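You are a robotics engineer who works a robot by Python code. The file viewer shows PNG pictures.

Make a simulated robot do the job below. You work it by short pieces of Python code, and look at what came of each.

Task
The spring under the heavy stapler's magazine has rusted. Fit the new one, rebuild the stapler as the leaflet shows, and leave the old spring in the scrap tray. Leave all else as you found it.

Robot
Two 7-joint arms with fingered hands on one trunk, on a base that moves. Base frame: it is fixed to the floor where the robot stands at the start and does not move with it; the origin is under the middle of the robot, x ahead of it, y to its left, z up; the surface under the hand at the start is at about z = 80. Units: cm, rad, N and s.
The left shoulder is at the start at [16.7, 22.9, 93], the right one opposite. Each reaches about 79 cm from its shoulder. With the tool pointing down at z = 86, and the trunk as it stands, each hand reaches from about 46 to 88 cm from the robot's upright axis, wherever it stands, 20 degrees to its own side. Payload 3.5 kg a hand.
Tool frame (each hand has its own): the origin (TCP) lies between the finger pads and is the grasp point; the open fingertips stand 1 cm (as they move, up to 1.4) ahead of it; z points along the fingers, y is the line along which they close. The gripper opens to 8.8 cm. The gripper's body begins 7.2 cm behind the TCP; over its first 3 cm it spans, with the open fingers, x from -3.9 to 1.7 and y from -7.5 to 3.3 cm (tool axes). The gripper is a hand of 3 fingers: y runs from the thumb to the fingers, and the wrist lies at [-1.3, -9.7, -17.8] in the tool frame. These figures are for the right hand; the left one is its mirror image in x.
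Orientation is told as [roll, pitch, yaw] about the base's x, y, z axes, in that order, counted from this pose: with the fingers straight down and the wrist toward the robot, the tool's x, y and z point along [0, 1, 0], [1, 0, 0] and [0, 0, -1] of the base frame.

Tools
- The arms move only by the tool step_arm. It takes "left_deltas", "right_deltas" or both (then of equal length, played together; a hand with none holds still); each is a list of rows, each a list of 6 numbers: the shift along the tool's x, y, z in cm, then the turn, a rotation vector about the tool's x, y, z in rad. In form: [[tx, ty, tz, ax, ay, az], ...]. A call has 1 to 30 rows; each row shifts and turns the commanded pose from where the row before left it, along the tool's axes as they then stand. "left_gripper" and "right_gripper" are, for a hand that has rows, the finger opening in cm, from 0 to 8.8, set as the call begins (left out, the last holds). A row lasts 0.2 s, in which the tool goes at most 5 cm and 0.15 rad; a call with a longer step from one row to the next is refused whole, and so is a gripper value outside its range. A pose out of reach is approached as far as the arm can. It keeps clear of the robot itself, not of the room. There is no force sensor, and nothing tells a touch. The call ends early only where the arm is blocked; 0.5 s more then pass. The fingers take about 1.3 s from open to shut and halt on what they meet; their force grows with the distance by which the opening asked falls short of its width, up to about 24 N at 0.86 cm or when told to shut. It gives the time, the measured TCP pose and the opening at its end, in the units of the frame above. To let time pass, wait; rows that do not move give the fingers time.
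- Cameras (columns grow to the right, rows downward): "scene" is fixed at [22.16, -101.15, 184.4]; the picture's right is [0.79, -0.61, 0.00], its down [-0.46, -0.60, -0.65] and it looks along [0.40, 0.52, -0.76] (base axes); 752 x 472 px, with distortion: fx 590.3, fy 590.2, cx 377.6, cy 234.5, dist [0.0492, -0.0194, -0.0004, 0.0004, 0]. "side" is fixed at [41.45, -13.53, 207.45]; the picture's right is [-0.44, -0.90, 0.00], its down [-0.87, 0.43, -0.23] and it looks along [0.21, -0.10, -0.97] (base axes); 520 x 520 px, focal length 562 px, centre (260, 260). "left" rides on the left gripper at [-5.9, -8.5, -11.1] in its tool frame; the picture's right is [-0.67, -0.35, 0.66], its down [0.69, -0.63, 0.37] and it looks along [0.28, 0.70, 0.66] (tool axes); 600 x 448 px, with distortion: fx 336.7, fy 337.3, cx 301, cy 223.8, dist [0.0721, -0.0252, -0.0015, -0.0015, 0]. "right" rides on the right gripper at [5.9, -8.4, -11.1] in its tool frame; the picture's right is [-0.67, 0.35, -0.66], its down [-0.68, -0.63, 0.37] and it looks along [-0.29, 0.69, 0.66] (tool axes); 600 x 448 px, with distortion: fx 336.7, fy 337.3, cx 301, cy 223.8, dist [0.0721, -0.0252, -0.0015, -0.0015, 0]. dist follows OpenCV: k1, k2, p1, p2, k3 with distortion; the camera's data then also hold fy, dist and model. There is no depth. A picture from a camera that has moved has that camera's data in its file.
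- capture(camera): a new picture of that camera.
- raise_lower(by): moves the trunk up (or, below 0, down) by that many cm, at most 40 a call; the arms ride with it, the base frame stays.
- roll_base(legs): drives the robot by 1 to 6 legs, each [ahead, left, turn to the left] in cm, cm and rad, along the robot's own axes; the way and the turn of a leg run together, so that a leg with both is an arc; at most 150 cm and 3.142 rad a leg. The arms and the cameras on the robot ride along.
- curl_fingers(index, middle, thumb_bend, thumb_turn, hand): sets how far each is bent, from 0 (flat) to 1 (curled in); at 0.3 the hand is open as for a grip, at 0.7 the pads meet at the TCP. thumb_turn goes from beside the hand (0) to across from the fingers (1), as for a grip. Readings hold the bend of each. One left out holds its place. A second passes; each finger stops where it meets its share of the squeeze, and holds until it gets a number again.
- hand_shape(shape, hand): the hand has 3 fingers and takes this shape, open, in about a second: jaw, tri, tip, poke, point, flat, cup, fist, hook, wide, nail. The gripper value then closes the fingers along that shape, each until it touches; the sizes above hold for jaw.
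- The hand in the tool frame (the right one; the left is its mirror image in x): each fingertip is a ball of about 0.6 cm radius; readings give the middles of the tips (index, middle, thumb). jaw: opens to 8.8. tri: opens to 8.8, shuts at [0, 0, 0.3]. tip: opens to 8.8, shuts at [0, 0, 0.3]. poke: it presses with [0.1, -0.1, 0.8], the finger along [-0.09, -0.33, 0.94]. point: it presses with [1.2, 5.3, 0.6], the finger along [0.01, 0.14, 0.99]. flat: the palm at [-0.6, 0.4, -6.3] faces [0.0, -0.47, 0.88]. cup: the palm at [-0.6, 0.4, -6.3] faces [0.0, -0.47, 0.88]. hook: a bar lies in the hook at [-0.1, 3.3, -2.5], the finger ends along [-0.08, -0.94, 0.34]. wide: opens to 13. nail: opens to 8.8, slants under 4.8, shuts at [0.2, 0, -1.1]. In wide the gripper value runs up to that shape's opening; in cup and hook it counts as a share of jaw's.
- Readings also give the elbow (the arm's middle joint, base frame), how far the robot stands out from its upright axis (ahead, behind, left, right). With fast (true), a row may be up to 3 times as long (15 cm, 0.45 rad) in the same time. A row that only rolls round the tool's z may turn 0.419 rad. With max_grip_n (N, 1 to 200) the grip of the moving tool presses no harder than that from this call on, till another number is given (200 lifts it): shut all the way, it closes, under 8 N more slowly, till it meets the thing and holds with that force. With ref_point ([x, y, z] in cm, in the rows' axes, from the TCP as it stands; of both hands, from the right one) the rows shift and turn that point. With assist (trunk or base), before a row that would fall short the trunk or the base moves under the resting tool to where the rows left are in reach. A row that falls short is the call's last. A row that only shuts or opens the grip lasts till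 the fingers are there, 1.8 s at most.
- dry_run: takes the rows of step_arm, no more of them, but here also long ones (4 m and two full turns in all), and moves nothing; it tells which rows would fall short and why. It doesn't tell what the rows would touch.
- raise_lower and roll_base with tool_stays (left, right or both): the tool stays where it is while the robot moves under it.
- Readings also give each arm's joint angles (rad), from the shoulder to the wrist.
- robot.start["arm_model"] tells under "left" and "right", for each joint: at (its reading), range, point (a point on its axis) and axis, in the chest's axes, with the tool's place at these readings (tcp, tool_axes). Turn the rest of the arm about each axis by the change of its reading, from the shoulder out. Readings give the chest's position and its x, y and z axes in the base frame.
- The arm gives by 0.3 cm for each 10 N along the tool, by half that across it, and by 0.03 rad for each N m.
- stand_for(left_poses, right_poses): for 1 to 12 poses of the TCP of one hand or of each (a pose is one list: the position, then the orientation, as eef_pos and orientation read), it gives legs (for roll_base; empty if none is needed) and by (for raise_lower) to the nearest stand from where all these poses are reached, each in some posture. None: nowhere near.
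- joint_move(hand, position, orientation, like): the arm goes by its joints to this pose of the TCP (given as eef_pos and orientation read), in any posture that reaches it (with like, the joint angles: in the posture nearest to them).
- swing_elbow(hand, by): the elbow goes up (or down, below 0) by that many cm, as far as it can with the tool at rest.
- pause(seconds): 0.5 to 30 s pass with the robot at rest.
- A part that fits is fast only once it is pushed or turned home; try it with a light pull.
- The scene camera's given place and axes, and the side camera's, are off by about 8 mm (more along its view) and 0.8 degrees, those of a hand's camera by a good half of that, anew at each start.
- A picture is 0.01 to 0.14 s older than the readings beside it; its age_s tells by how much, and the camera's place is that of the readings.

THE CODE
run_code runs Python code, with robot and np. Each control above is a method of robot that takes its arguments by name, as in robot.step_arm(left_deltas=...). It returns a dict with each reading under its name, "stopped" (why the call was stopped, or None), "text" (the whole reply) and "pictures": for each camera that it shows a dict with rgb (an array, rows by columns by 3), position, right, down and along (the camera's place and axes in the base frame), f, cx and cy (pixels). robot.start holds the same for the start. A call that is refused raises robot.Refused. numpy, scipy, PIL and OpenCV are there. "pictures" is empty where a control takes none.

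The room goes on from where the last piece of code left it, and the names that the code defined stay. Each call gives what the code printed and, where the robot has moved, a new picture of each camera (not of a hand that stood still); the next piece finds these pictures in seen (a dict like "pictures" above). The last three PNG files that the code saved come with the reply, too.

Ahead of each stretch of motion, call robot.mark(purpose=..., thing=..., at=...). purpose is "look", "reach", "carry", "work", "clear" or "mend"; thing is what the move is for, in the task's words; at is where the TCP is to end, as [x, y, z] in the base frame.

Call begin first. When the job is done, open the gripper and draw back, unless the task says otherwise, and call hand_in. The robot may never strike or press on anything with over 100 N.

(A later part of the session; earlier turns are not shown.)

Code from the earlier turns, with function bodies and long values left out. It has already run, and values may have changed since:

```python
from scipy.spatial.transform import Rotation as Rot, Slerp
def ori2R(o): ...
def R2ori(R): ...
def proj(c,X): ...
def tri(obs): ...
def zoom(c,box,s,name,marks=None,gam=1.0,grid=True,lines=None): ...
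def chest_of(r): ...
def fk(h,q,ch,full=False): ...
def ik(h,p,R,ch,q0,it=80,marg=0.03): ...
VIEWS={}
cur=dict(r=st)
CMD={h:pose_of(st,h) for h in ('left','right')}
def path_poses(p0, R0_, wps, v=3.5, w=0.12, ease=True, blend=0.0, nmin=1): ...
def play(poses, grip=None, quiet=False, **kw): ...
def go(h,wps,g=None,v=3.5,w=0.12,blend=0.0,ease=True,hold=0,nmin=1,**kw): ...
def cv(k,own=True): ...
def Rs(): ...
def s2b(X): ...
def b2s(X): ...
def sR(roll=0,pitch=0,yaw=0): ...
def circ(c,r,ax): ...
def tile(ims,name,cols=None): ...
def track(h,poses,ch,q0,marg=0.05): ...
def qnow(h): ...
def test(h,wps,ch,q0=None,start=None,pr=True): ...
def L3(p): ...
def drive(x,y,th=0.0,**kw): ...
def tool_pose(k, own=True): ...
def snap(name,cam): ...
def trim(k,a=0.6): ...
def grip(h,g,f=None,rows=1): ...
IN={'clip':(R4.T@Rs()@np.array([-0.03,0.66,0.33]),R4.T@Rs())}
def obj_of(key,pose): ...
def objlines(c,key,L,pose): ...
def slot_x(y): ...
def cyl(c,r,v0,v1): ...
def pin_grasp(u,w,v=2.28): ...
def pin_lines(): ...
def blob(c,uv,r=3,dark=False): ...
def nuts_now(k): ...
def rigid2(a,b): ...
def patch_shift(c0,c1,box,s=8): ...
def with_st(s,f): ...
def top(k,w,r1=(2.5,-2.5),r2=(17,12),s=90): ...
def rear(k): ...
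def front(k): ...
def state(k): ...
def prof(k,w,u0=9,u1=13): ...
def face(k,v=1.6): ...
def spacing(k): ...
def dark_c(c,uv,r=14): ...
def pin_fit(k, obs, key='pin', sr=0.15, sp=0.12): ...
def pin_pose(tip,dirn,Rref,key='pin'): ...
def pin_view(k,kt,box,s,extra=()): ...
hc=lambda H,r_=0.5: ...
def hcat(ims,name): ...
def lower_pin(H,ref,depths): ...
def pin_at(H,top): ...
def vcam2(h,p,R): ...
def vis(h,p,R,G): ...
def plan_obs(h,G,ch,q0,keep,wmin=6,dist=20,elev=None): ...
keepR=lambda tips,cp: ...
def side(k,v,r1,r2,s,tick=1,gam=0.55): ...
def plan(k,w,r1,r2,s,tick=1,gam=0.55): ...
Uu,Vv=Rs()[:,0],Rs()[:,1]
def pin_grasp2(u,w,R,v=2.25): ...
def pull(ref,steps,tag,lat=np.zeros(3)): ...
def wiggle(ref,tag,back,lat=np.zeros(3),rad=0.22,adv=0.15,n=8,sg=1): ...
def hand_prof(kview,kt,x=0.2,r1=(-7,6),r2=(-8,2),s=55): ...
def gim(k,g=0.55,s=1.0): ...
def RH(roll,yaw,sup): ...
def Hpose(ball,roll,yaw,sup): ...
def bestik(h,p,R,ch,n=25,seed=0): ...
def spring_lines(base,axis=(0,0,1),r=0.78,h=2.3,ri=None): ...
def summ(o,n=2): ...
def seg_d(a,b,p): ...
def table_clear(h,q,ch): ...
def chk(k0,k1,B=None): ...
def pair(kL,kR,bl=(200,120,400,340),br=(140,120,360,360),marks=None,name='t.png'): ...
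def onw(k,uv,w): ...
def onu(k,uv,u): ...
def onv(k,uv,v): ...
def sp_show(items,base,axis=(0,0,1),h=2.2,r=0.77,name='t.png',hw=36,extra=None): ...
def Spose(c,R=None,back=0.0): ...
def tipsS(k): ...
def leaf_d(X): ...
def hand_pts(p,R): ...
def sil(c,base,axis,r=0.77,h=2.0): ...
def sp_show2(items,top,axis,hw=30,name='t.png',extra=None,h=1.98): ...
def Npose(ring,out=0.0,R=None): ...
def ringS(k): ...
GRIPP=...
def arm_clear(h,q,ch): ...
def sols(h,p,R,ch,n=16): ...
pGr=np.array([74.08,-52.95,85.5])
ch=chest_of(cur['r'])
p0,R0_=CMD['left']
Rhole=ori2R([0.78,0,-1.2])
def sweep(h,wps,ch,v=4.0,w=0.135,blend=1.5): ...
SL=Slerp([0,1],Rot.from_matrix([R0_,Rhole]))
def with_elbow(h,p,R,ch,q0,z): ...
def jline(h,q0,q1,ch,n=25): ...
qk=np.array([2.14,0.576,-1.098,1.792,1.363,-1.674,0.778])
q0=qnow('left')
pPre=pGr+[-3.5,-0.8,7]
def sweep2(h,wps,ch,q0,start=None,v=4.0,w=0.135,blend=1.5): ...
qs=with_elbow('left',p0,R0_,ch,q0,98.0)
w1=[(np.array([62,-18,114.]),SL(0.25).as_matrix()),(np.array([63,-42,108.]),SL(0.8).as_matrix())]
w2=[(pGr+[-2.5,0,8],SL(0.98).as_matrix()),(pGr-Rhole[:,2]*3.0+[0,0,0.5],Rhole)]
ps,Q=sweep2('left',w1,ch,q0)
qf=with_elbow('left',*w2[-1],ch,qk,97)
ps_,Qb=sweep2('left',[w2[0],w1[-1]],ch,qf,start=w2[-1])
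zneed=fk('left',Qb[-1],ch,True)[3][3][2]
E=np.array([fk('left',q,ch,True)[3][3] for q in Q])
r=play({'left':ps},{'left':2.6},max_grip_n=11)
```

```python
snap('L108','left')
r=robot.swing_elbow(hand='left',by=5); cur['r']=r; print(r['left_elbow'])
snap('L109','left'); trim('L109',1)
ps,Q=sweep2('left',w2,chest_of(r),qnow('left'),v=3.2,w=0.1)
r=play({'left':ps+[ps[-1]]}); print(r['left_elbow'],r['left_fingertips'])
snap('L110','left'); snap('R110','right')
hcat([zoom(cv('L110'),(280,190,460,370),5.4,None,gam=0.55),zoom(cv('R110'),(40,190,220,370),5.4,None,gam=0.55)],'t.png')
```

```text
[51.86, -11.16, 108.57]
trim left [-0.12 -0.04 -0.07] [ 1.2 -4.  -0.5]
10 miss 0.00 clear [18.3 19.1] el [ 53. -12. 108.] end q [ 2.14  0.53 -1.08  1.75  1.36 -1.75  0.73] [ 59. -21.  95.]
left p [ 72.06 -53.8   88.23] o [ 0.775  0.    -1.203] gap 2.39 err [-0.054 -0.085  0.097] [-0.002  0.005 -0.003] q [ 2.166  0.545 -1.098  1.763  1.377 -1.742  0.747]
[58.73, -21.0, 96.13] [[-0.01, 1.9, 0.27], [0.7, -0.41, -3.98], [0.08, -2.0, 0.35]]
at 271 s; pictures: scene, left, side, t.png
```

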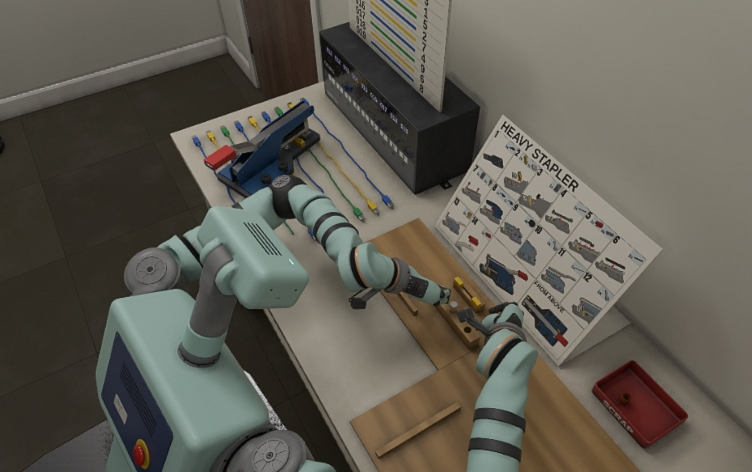

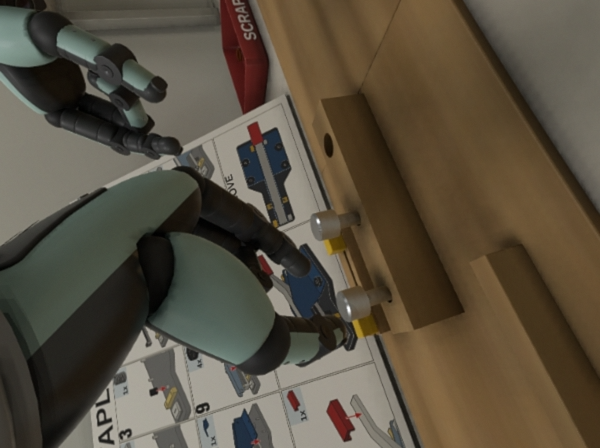

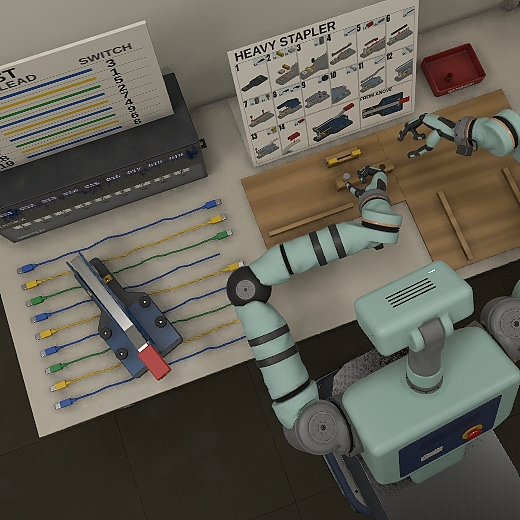

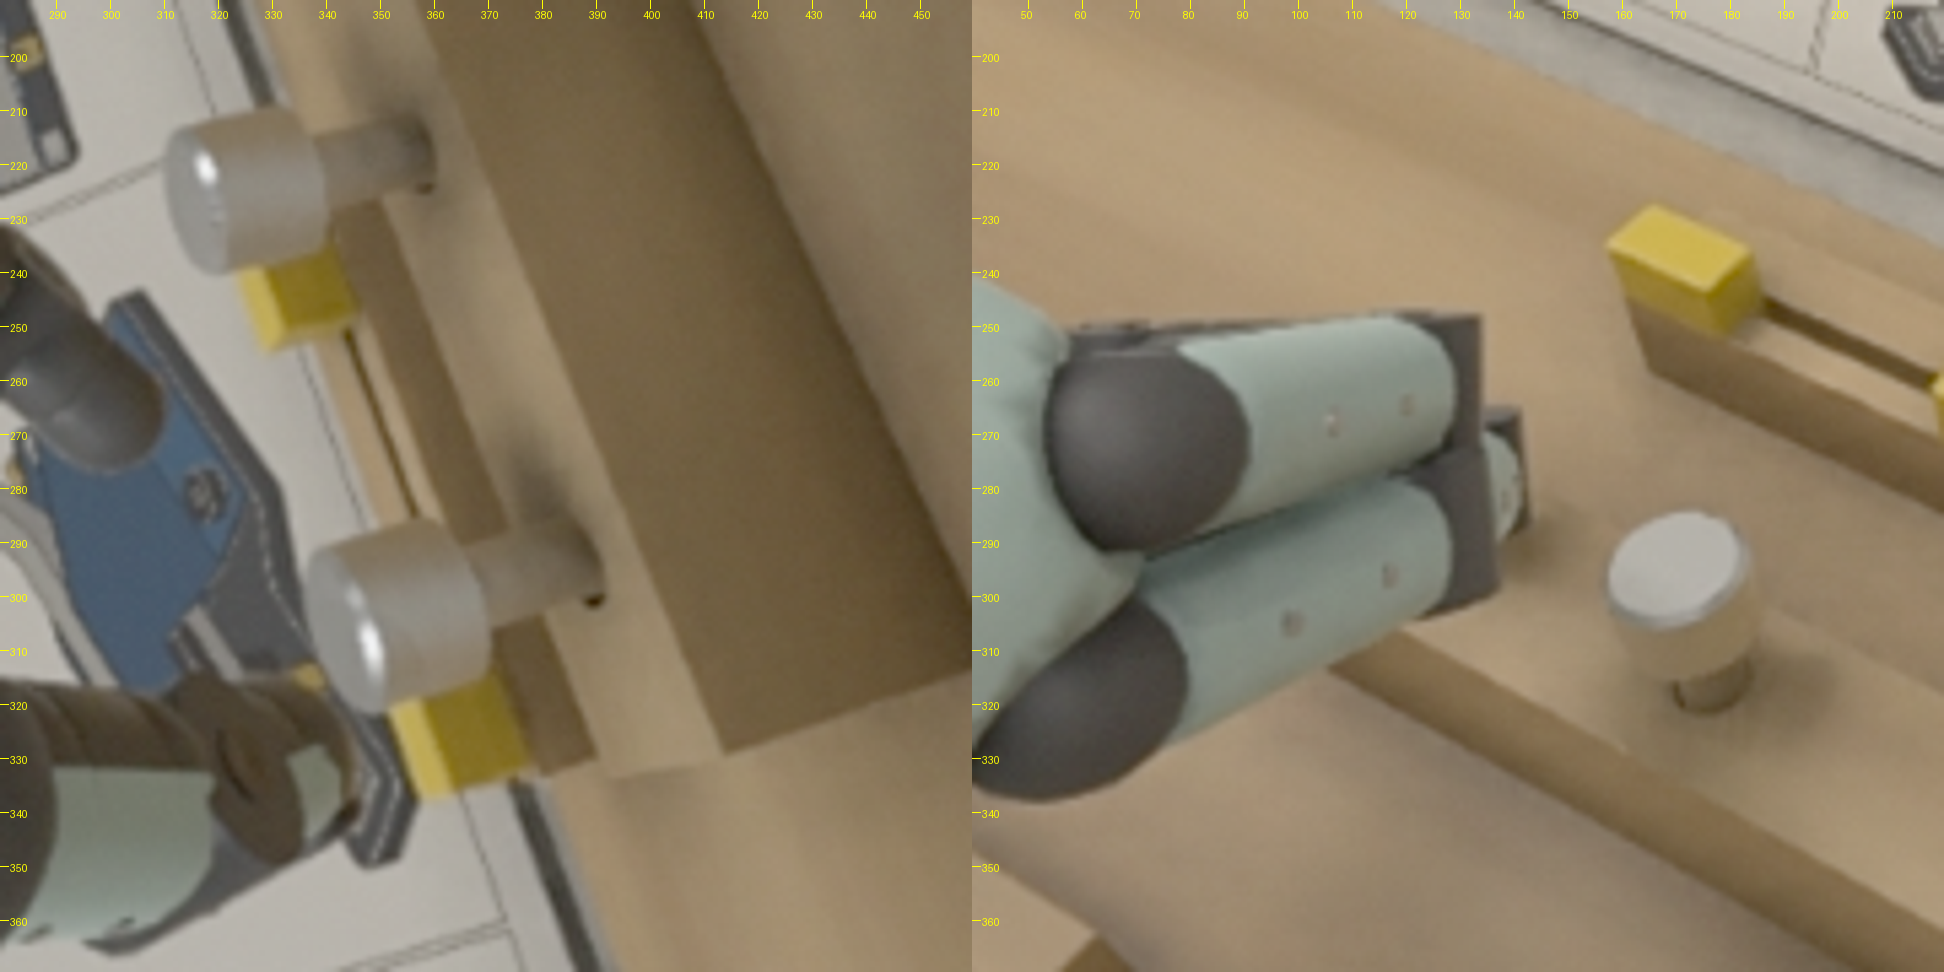

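```python
PT={}
for n,a,b in [('Rtop',(343.5,306),(117.3,265.8)),('Ftop',(315.8,226.8),(170.3,294)),('Rhole',(386.3,292.8),(126.5,288)),('Fhole',(355.7,218),(177,315))]:
    X,e=tri([(cv('L110'),np.array(a)),(cv('R107'),np.array(b))]); PT[n]=X; print(n,X.round(2),e)
def pinL(top,d):
    d=np.array(d,float)/np.linalg.norm(d); e1=np.cross(d,[0.3,1,0.1]); e1/=np.linalg.norm(e1); e2=np.cross(d,e1); t=np.linspace(0,2*np.pi,36)
    return [top+d*(z+1.12)+r_*(np.outer(np.cos(t),e1)+np.outer(np.sin(t),e2)) for z,r_ in((-1.12,0.74),(-1.04,0.8),(0,0.8),(0,0.4),(1.4,0.4),(3.15,0.4),(3.65,0.4),(4.15,0.4),(4.45,0.25))]
L=pinL(PT['Rtop'],PT['Rhole']-PT['Rtop'])[:5]+pinL(PT['Ftop'],PT['Fhole']-PT['Ftop'])[:5]
hcat([zoom(cv('L110'),(300,200,410,330),7.4,None,gam=0.55,lines=[proj(cv('L110'),l) for l in L]),zoom(cv('R107'),(90,240,200,340),9,None,gam=0.55,lines=[proj(cv('R107'),l) for l in L])],'t.png')
for k in ['L23','L24','L55','L59','L60','L62','L63','L64','L67','L69','L71']:
    rr=VIEWS[k]['reading']; print(k,rr['left_finger_gap'],rr['left_fingertips'][0],rr['left_fingertips'][2],b2s(tool_pose(k)[0]).round(2),R2ori(Rs().T@tool_pose(k)[1]).round(2))
tile([zoom(cv(k),(250,220,420,340),3.7,None,gam=0.55) for k in ['L23','L24','L39','L62','L69','L71']],'t2.png',3)
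```

```text
Rtop [ 74.19 -53.06  86.08] [[-0.4, 0.6], [0.4, 0.9]]
Ftop [ 73.61 -57.5   86.12] [[-0.4, 0.7], [0.3, 0.9]]
Rhole [ 74.11 -53.02  83.61] [[-0.5, 1.0], [0.6, 1.4]]
Fhole [ 73.61 -57.45  83.65] [[-0.3, 0.6], [0.3, 0.7]]
L23 0.87 [-0.11, 0.85, 0.31] [-0.02, -1.28, 0.22] [14.62  1.86  7.64] [-0.8   0.   -0.03]
L24 0.88 [-0.11, 0.85, 0.31] [-0.02, -1.28, 0.22] [14.72  2.45  7.65] [-0.8   0.   -0.03]
L55 1.55 [-0.05, 1.37, 0.32] [-0.06, -1.64, 0.31] [-8.86  2.4   3.12] [-0.8   0.35  0.  ]
L59 0.93 [-0.13, 0.95, 0.3] [0.07, -1.24, 0.27] [-8.87  2.8   3.21] [-0.8   0.35  0.  ]
L60 0.92 [-0.13, 0.95, 0.3] [0.07, -1.24, 0.27] [-8.8   3.03  2.95] [-0.8   0.35  0.  ]
L62 0.82 [-0.13, 0.95, 0.3] [-0.11, -1.15, 0.28] [-8.88  3.18  3.2 ] [-0.8   0.35  0.  ]
L63 1.03 [-0.01, 1.01, 0.28] [0.06, -1.19, 0.22] [-8.69  3.16  3.24] [-0.8   0.35  0.  ]
L64 0.98 [-0.03, 1.06, 0.36] [0.01, -1.29, 0.18] [-8.75  3.26  3.28] [-0.8   0.35  0.  ]
L67 1.07 [-0.03, 1.06, 0.36] [-0.12, -1.14, 0.14] [-8.61  5.88  3.11] [-0.8   0.35  0.  ]
L69 1.09 [-0.03, 1.06, 0.36] [-0.12, -1.14, 0.14] [-8.57  7.49  3.26] [-0.8   0.35  0.  ]
L71 1.11 [-0.03, 1.06, 0.36] [0.0, -1.29, 0.15] [ -7.72 -58.53   7.63] [ 0.78 -0.09 -1.44]
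at 271 s; pictures: t.png, t2.png
```

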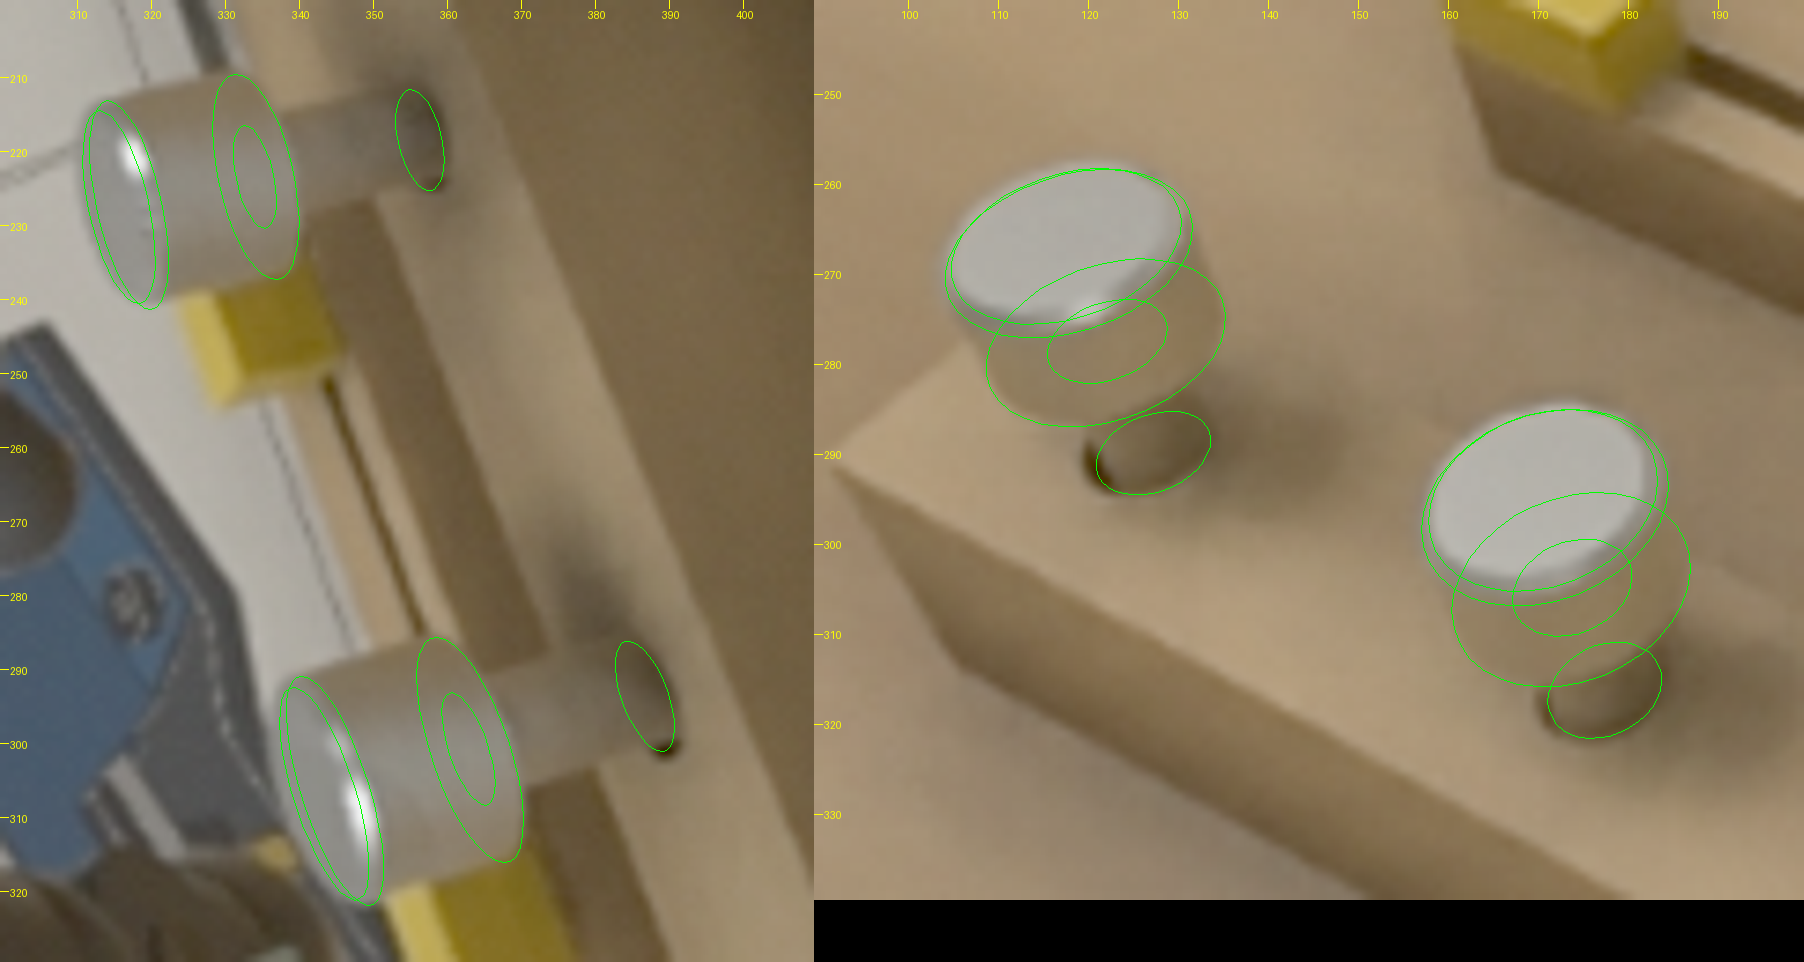

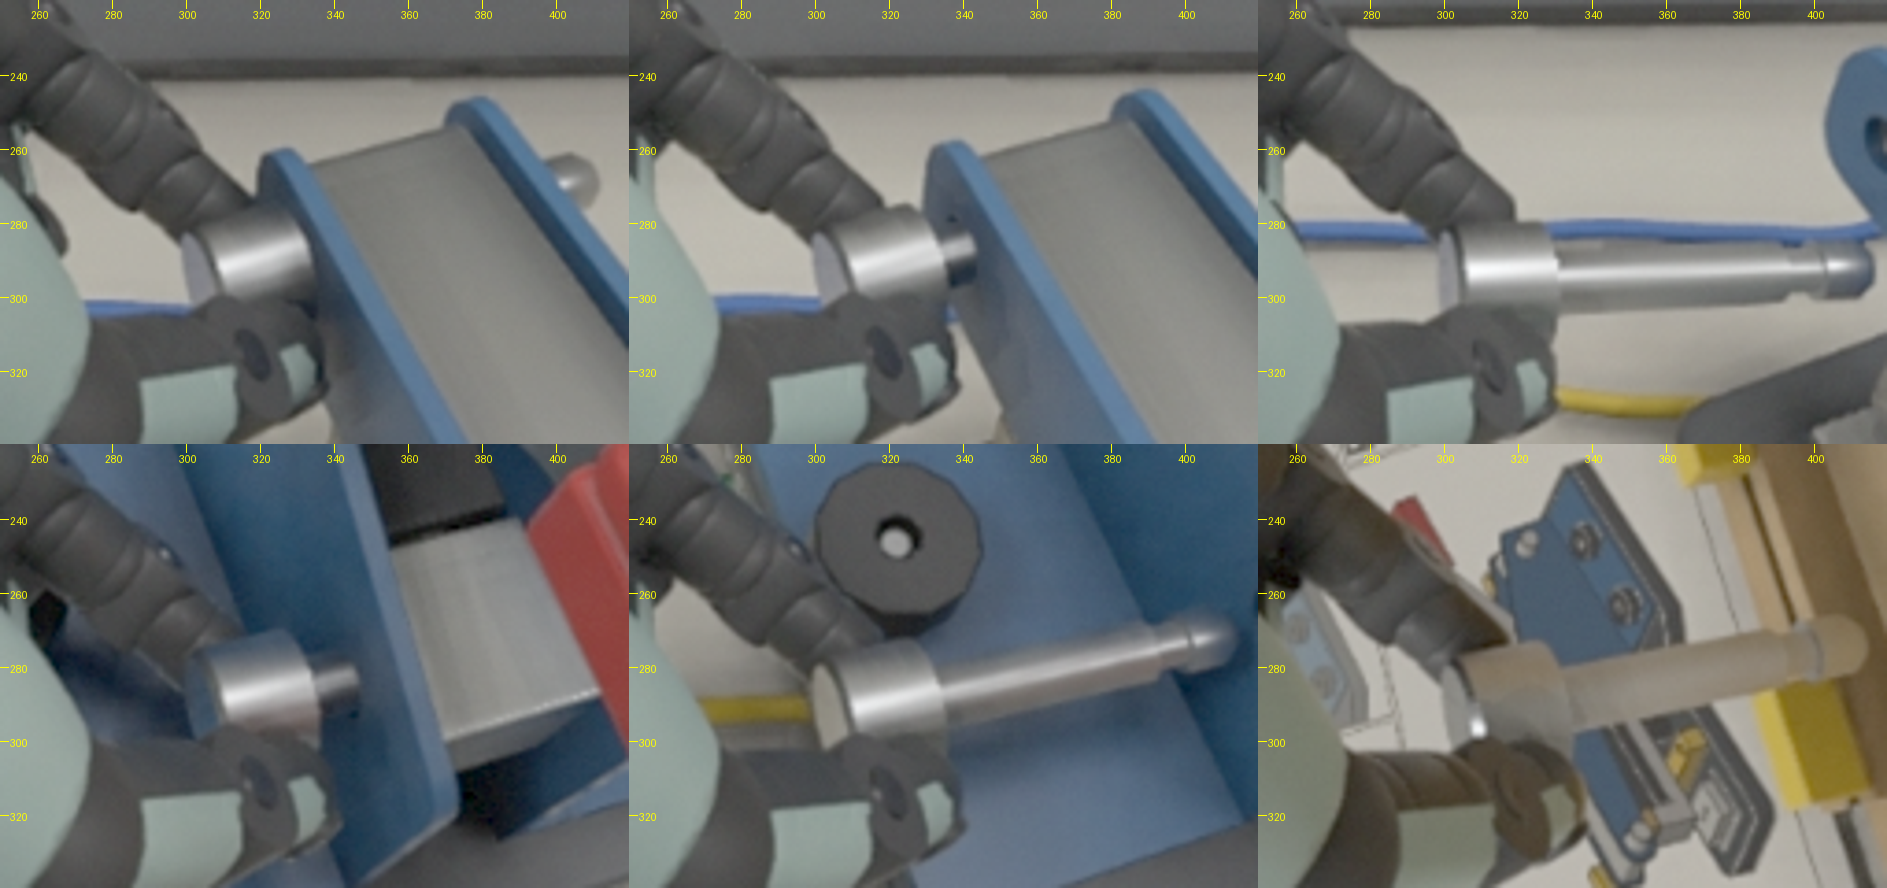

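```python
def pin_gr(top,hole,R):
    d=(hole-top)/np.linalg.norm(hole-top); return top+d*0.55-R@np.array([0.0,-0.08,0.27]),d
pG,dP=pin_gr(PT['Rtop'],PT['Rhole'],Rhole)
trim('L110',0.8)
r=go('left',[(pG-Rhole[:,2]*1.2+[0,0,0.1],Rhole),(pG,Rhole)],v=0.8,blend=0.4,hold=1)
snap('L111','left'); snap('R111','right')
p,R=tool_pose('L111'); print('head centre in tool',(R.T@(PT['Rtop']+dP*0.55-p)).round(2),r['left_fingertips'])
L=pinL(PT['Rtop'],dP)[:5]
hcat([zoom(cv('L111'),(270,235,380,345),8.5,None,gam=0.55,lines=[proj(cv('L111'),l) for l in L]),zoom(cv('R111'),(70,220,200,340),7.8,None,gam=0.55,lines=[proj(cv('R111'),l) for l in L])],'t.png')
```

```text
trim left [-0.09 -0.05 -0.  ] [-1.4  4.8 -0.9]
left p [ 74.01 -53.16  85.84] o [ 0.78   0.002 -1.198] gap 2.39 err [-0.017  0.035  0.113] [0.002 0.001 0.002] q [ 2.103  0.552 -1.112  1.742  1.29  -1.676  0.693]
head centre in tool [ 0.02 -0.04  0.31] [[-0.01, 1.9, 0.27], [0.7, -0.41, -3.98], [0.08, -2.0, 0.35]]
at 273 s; pictures: scene, left, side, t.png
```

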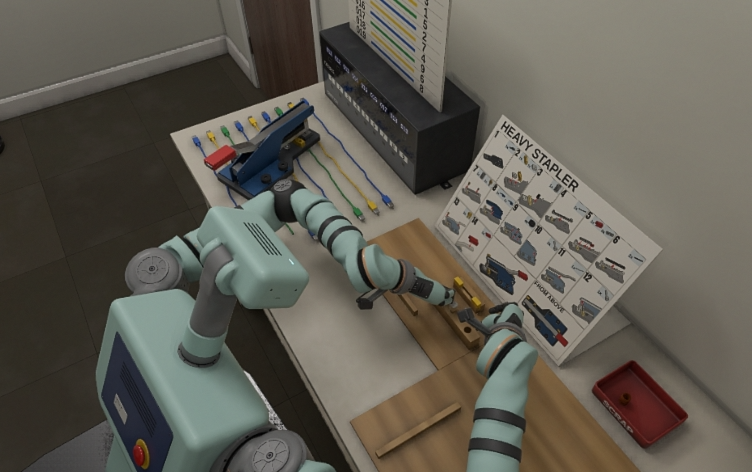

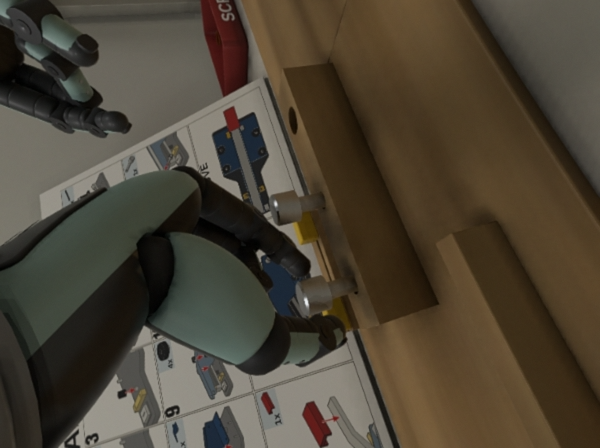

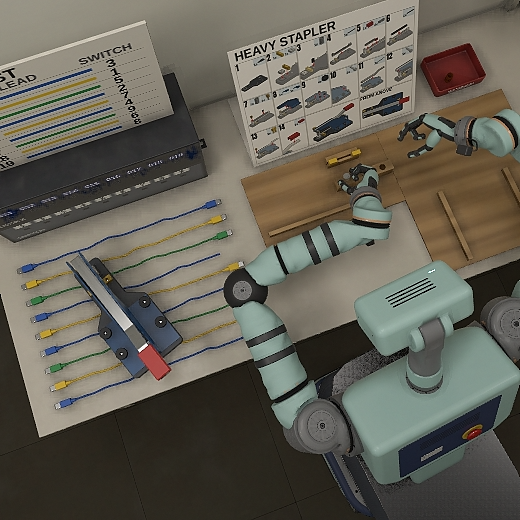

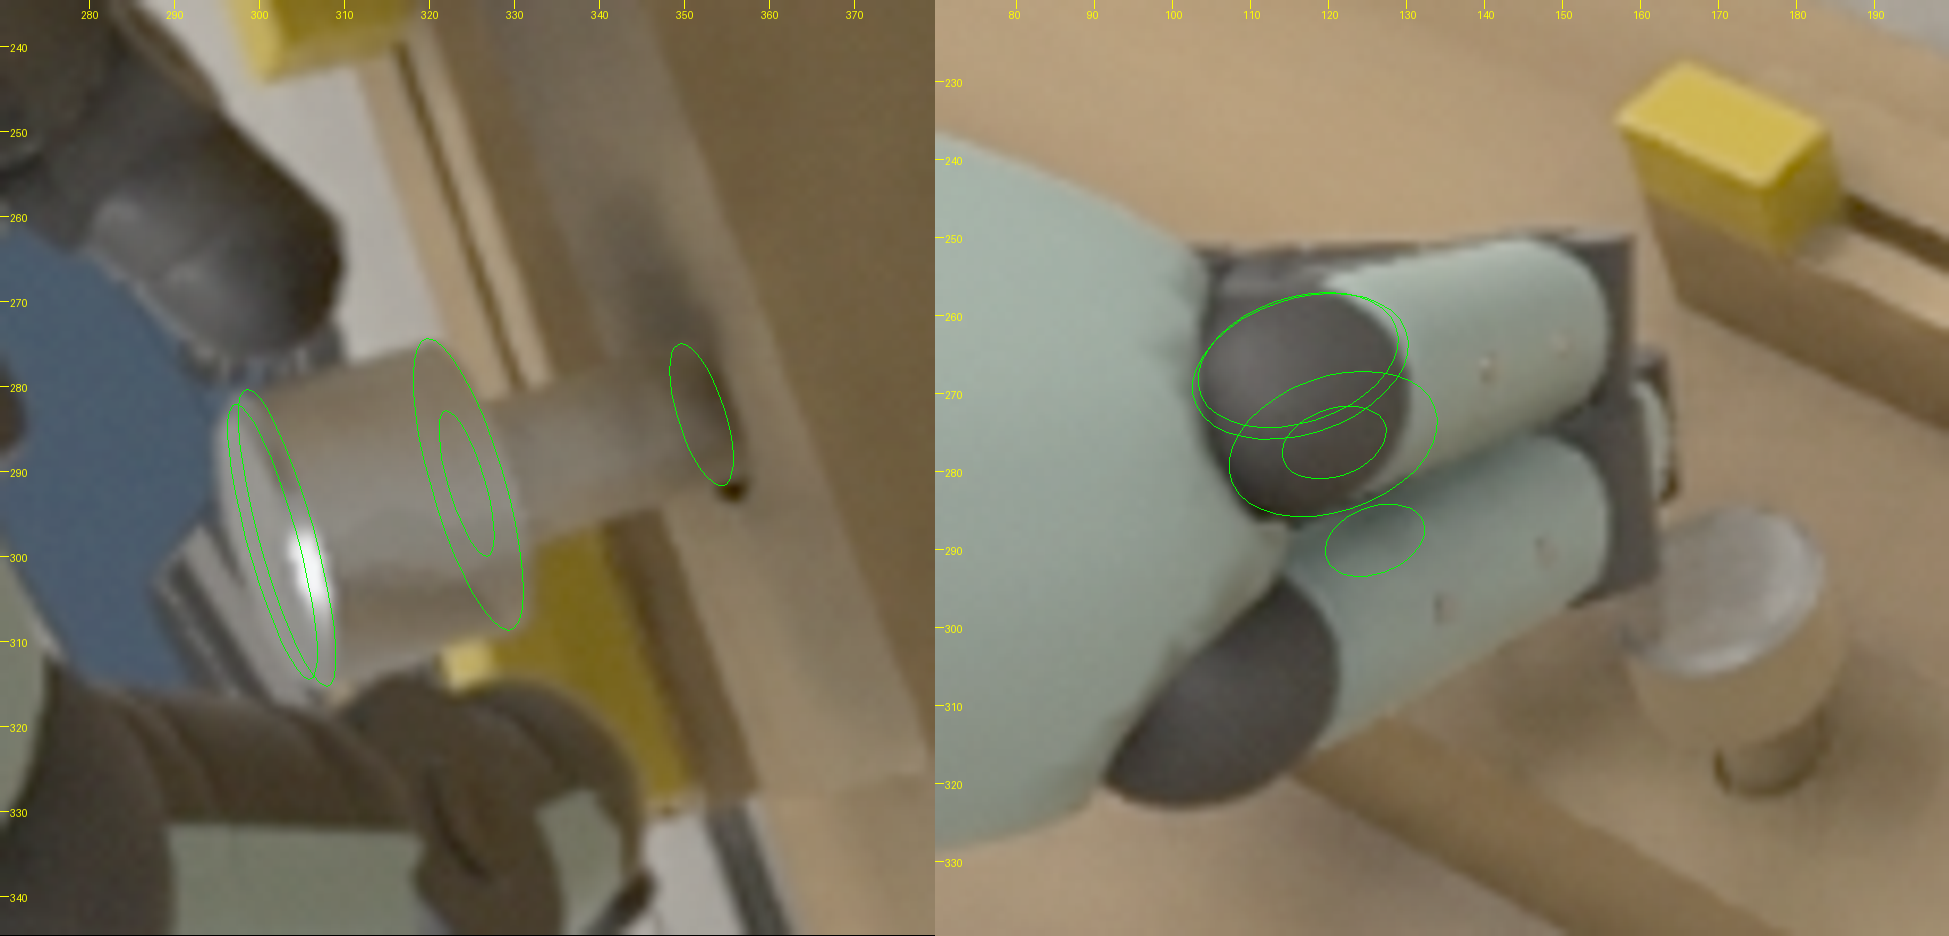

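```python
r=grip('left',0.0,11,rows=3)
snap('L112','left'); snap('D112','side')
HR=np.array([-8.9,3.07]); RpinR=sR(-0.8,0.35,0)
robot.mark(purpose='carry',thing='the rear pin',at=L3(pin_grasp2(-8.9,3.07,RpinR)))
p,R=CMD['left']
r=go('left',[(p-dP*1.0,R)],v=0.4,ease=False)
snap('L113','left'); print('pin in hand',patch_shift(VIEWS['L112'],VIEWS['L113'],(298,278,332,304)),'err',(tool_pose('L113')[0]-CMD['left'][0]).round(2))
r=go('left',[(p-dP*2.2,R),(p-dP*4.6,R)],v=0.7)
snap('L114','left'); snap('R114','right'); print('pin in hand',patch_shift(VIEWS['L112'],VIEWS['L114'],(298,278,332,304)),r['left_fingertips'])
snap('D114','side'); print('board',patch_shift(VIEWS['D106'],VIEWS['D114'],(236,172,256,192)))
hcat([zoom(cv('L114'),(280,240,440,330),6.5,None,gam=0.55),zoom(cv('R114'),(50,170,200,320),6,None,gam=0.55)],'t.png')
```

```text
left p [ 74.01 -53.15  85.84] o [ 0.779  0.002 -1.198] gap 1.05 err [-0.017  0.045  0.113] [0.002 0.002 0.002] q [ 2.103  0.552 -1.112  1.744  1.29  -1.676  0.693]
tips [[0.04, 1.03, 0.35], [0.81, -0.34, -4.46], [-0.07, -1.16, 0.21]]
left p [ 74.09 -53.15  86.69] o [ 0.779  0.002 -1.2  ] gap 1.04 err [ 0.029  0.063 -0.036] [0.002 0.002 0.   ] q [ 2.121  0.552 -1.101  1.73   1.312 -1.682  0.682]
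pin in hand [ 0.09 -0.09  0.96] err [-0.06  0.05 -0.11]
left p [ 74.2  -53.32  90.21] o [ 0.779  0.002 -1.198] gap 1.04 err [ 0.017 -0.042 -0.114] [0.002 0.002 0.002] q [ 2.185  0.553 -1.065  1.679  1.393 -1.707  0.646]
pin in hand [ 0.11 -0.35  0.95] [[-0.03, 1.13, 0.43], [0.71, -0.22, -4.83], [-0.07, -1.16, 0.21]]
board [-0.03  0.01  1.  ]
at 277 s; pictures: scene, left, side, t.png
```

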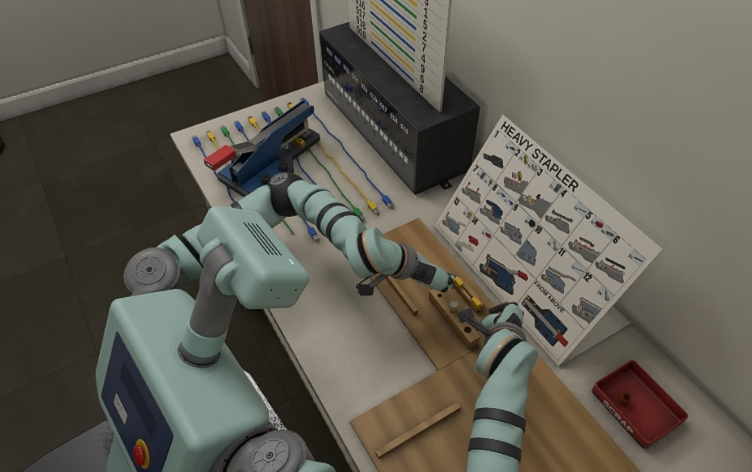

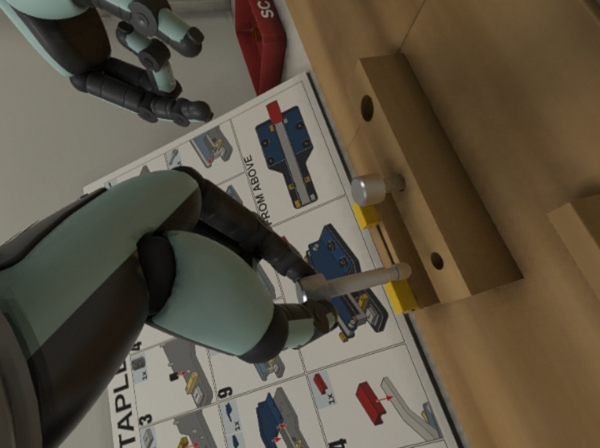

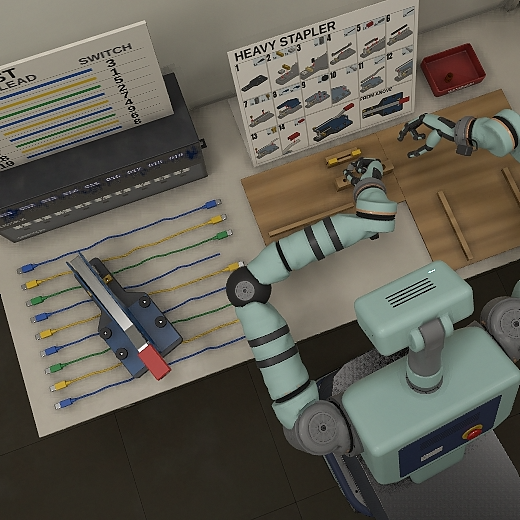

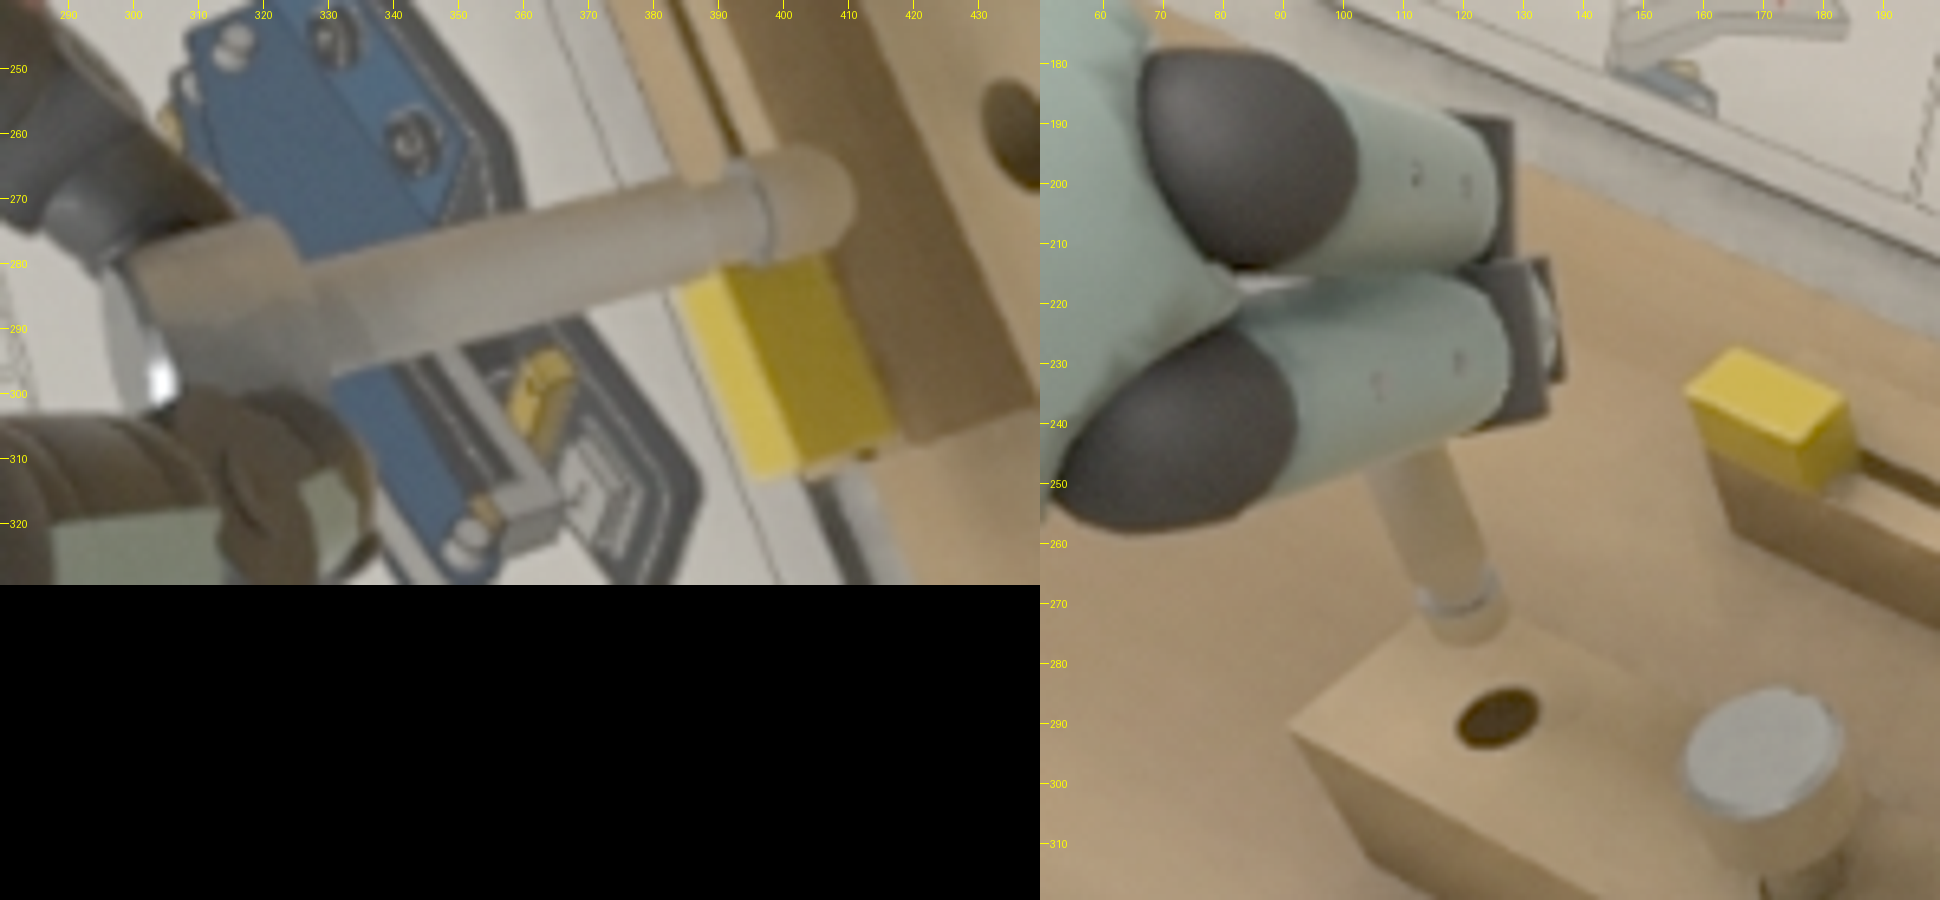

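```python
def pin_lines(): return [circ((0,0,z),r_,2) for z,r_ in((-1.12,0.76),(0,0.8),(0,0.4),(3.15,0.4),(3.65,0.4),(4.45,0.25))]
def set_pin(k,top,d):
    p,R=tool_pose(k); e1=np.cross(R[:,1],d); e1/=np.linalg.norm(e1); M=np.c_[e1,np.cross(d,e1),d]; IN['pin']=(R.T@(top+d*1.12-p),R.T@M)
set_pin('L112',PT['Rtop'],dP)
pin_fit('L114',[('L114',-1.12,np.array((299.8,294.5)),0.6),('L114',0.4,np.array((336,287.0)),50),('L114',2.8,np.array((381,276.0)),50),('R114',2.0,np.array((111.3,246.5)),50),('R114',3.4,np.array((118.3,264.5)),50)])
print(IN['pin'][0].round(2),IN['pin'][1][:,2].round(3))
def pin_ov(k,kt,box,s,extra=()):
    c=cv(k); po,Ro=obj_of('pin',tool_pose(kt)); L=objlines(c,'pin',pin_lines(),tool_pose(kt))+[proj(c,e) for e in list(extra)+sil(c,po,Ro[:,2],0.4,3.15)]
    return zoom(c,box,s,None,gam=0.55,lines=L)
hcat([pin_ov('L114','L114',(280,240,440,330),6.5),pin_ov('R114','L114',(70,200,170,300),7)],'t.png')
for k in ['L53','L54','L69','L70','R54','R70']:
    rr=VIEWS[k]['reading']; print(k,rr['robot x, y, heading'],'L',rr['left_eef_pos'],rr['left_orientation'],rr['left_elbow'],'R',rr['right_eef_pos'],rr['right_orientation'])
```

```text
pin fit [ 0.059 -0.142  0.007  0.035  0.043] [-0.8  0.   1.3 -0.1 -0.6 -0.1 -0.3  0.1  0.2 -0. ]
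[-0.36  0.08  0.71] [-0.689 -0.064  0.722]
L53 [0.68, -6.32, 0.003] L [57.03, 11.69, 90.52] [-0.803, 0.348, 0.235] [28.9, 44.48, 99.9] R [58.08, -4.78, 89.0] [0.731, -0.154, 0.583]
L54 [0.69, -6.32, 0.003] L [58.08, 7.89, 86.45] [-0.803, 0.348, 0.235] [32.04, 43.03, 98.46] R [57.98, -4.75, 88.96] [0.731, -0.156, 0.583]
L69 [0.69, -6.32, 0.003] L [57.59, 10.98, 85.28] [-0.803, 0.352, 0.242] [29.36, 44.59, 98.38] R [58.01, -4.73, 88.95] [0.729, -0.155, 0.585]
L70 [11.38, -43.46, 0.0] L [73.17, -46.94, 102.9] [0.773, 0.004, -1.2] [56.15, -15.96, 104.87] R [72.69, -65.55, 92.91] [0.703, 0.001, 0.004]
R54 [0.69, -6.32, 0.003] L [58.08, 7.89, 86.45] [-0.803, 0.348, 0.235] [32.04, 43.03, 98.46] R [57.98, -4.75, 88.96] [0.731, -0.156, 0.583]
R70 [11.38, -43.46, 0.0] L [73.17, -46.94, 102.9] [0.773, 0.004, -1.2] [56.15, -15.96, 104.87] R [72.69, -65.55, 92.91] [0.703, 0.001, 0.004]
at 277 s; pictures: t.png
```

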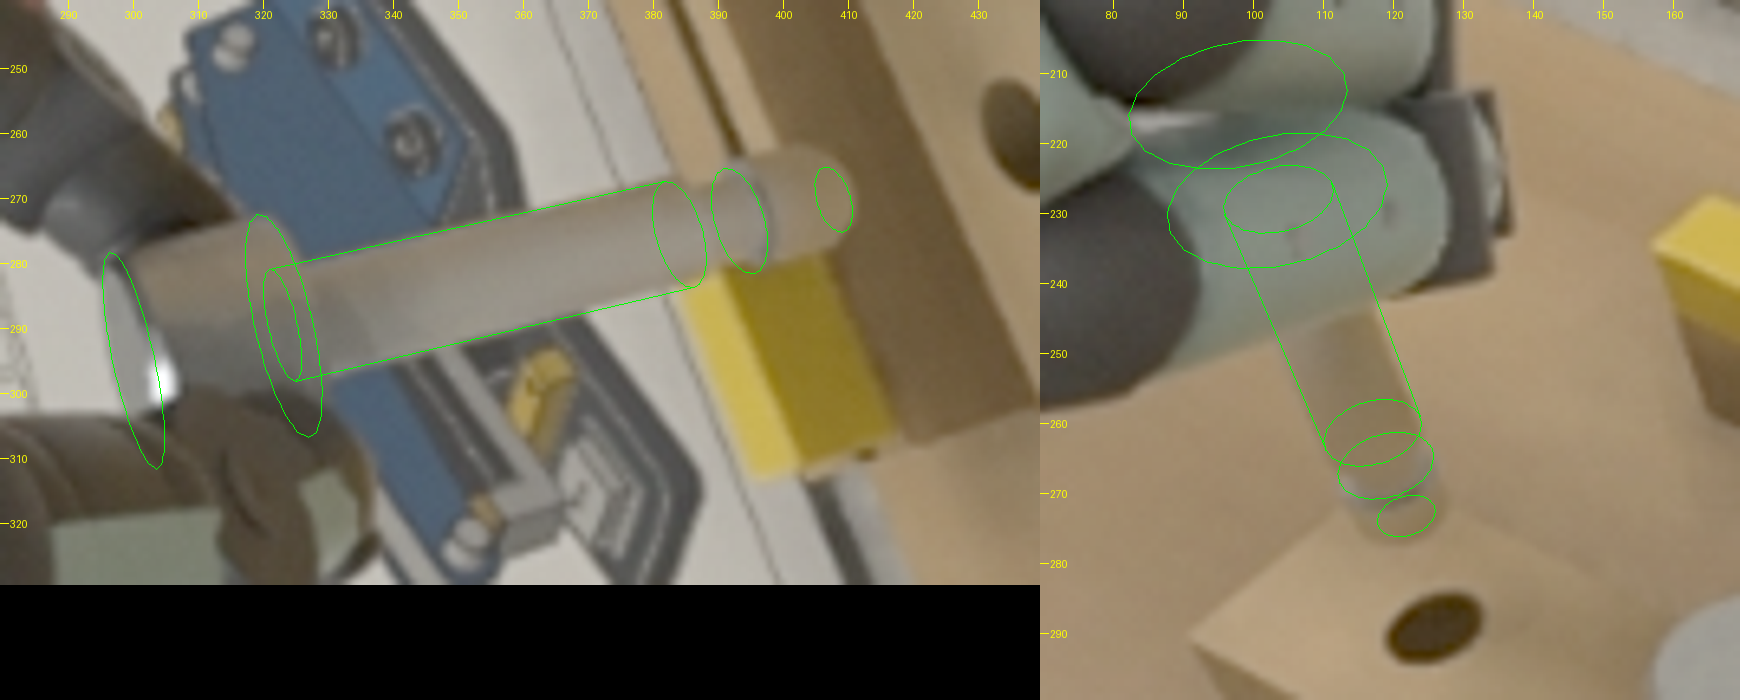

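```python
p,R=CMD['left']
pTr=np.array([73.0,-46.5,103.0])
ps,Q=sweep2('left',[(p+[0,1,4],R),(pTr,R)],chest_of(cur['r']),qnow('left'),v=3.0,blend=1.0)
r=play({'left':ps}); print(r['left_elbow'])
q=qnow('left'); bx,by,_=r['robot x, y, heading']; ch=chest_of(r)
cl=np.array([arm_clear('left',q,(ch[0]+t*np.array([1-bx,-6-by,0]),ch[1])) for t in np.linspace(0,1,20)]); print(cl.min(0))
if cl.min()>8:
    r=drive(1,-6)
    snap('L115','left');snap('R115','right'); trim('L115',1); trim('R115',1)
    print('pin in hand',patch_shift(VIEWS['L114'],VIEWS['L115'],(298,278,332,304)))
```

```text
7 miss 0.00 clear [19.1 19.9] el [ 57. -16. 103.] end q [ 2.35  0.74 -0.92  1.63  1.72 -1.83  0.51] [ 57. -16. 103.]
left p [ 73.11 -46.5  102.94] o [ 0.779  0.002 -1.2  ] gap 1.04 err [ 0.11  0.   -0.06] [0.002 0.002 0.   ] q [ 2.365  0.738 -0.923  1.639  1.733 -1.838  0.524]
[56.25, -16.63, 103.6]
[ 9.5 10.3]
base [0.98, -5.08, 0.003] None
trim left [-0.03  0.06 -0.12] [ 0.4 -0.   0.7]
trim right [ 0.04 -0.   -0.  ] [-0.1 -0.8 -0.7]
pin in hand [ 1.32 -1.82  0.92]
at 282 s; pictures: scene, right, left, side
```

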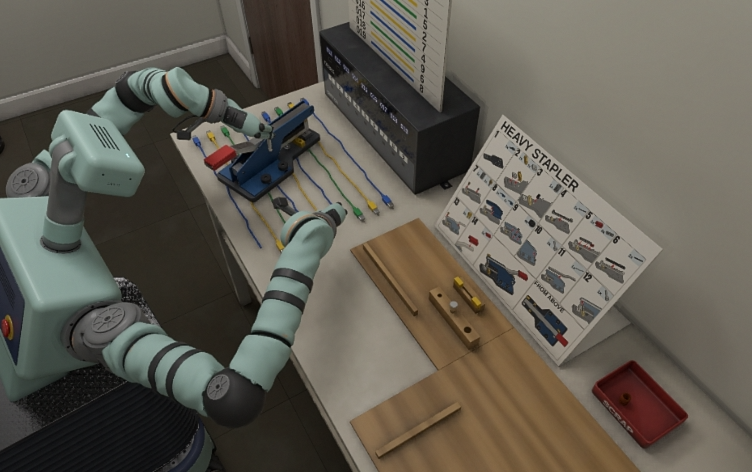

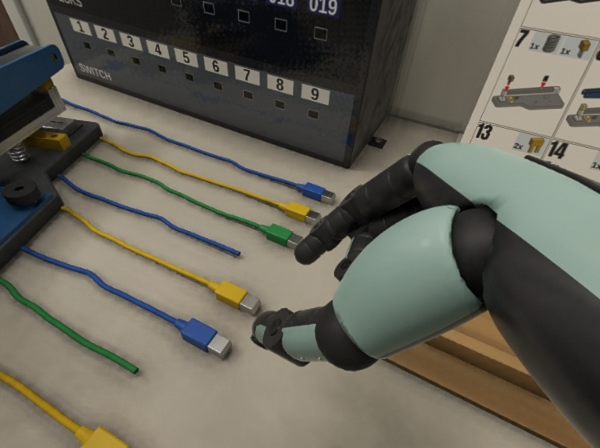

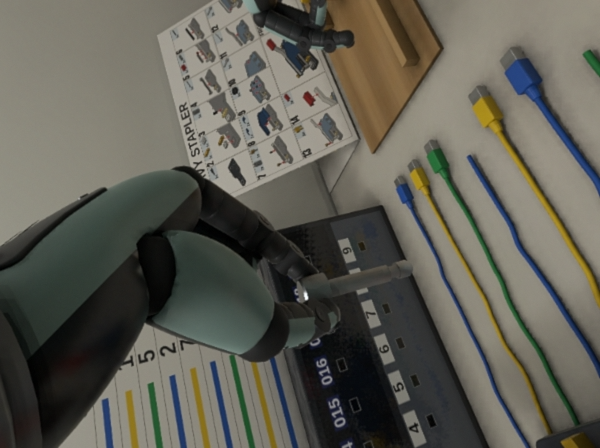

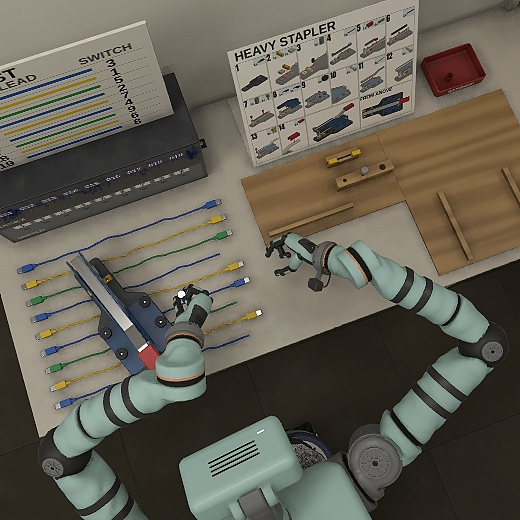

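```python
ch=chest_of(cur['r']); p0,R0_=CMD['left']
pP,RP=pin_pose(s2b((-8.9,3.8,3.25)),-Vv,RpinR); print(R2ori(Rs().T@RP).round(3),b2s(pP).round(2))
SL=Slerp([0,1],Rot.from_matrix([R0_,RP]))
wl=[(np.array([60,6,104.5]),SL(0.45).as_matrix()),(pP+[0,3,11],SL(0.9).as_matrix()),(pP+Vv*1.0+[0,0,3],RP),(pP,RP)]
ps,Q=sweep2('left',wl,ch,qnow('left'),v=3.5,w=0.13)
print('pin tip low',min(b2s(a+b@(IN['pin'][0]+IN['pin'][1][:,2]*4.45))[2] for a,b in ps if b2s(a+b@(IN['pin'][0]+IN['pin'][1][:,2]*4.45))[1]<2.8))
print('hand clear',[round(min(np.linalg.norm(GRIPP-(a+b@np.array(t)),axis=1).min() for a,b in ps),1) for t in [(0,0,0),(-5.9,-8.5,-11.1),(0,-3,-4),(1.3,-9.7,-17.8),(0,4,-6)]])
pO=np.array([58.0,-4.78,89.0]); RO=ori2R([0.731,-0.155,0.585]); pr,Rr=CMD['right']
wr=[(pr+[-1,3,0],Rr),(pO+[0,-8,3],Slerp([0,1],Rot.from_matrix([Rr,RO]))(0.7).as_matrix()),(pO,RO)]
psr,Qr=sweep2('right',wr,ch,qnow('right'))
```

```text
[-0.785  0.35   0.068] [-8.94  8.96  3.51]
21 miss 0.00 clear [21.9 18.4] el [ 46.  22. 103.] end q [ 1.82  1.74 -1.04  2.22  1.94 -1.06  2.02] [29. 45. 98.]
pin tip low 15.805325302218007
hand clear [np.float64(9.0), np.float64(12.7), np.float64(10.5), np.float64(21.6), np.float64(13.8)]
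8 miss 0.00 clear [43.3 23.3] el [ 42. -47.  97.] end q [ 2.07  1.23 -1.25  1.92 -1.39  0.69 -2.59] [ 42. -47.  97.]
at 282 s; pictures: none, as the robot has not moved
```

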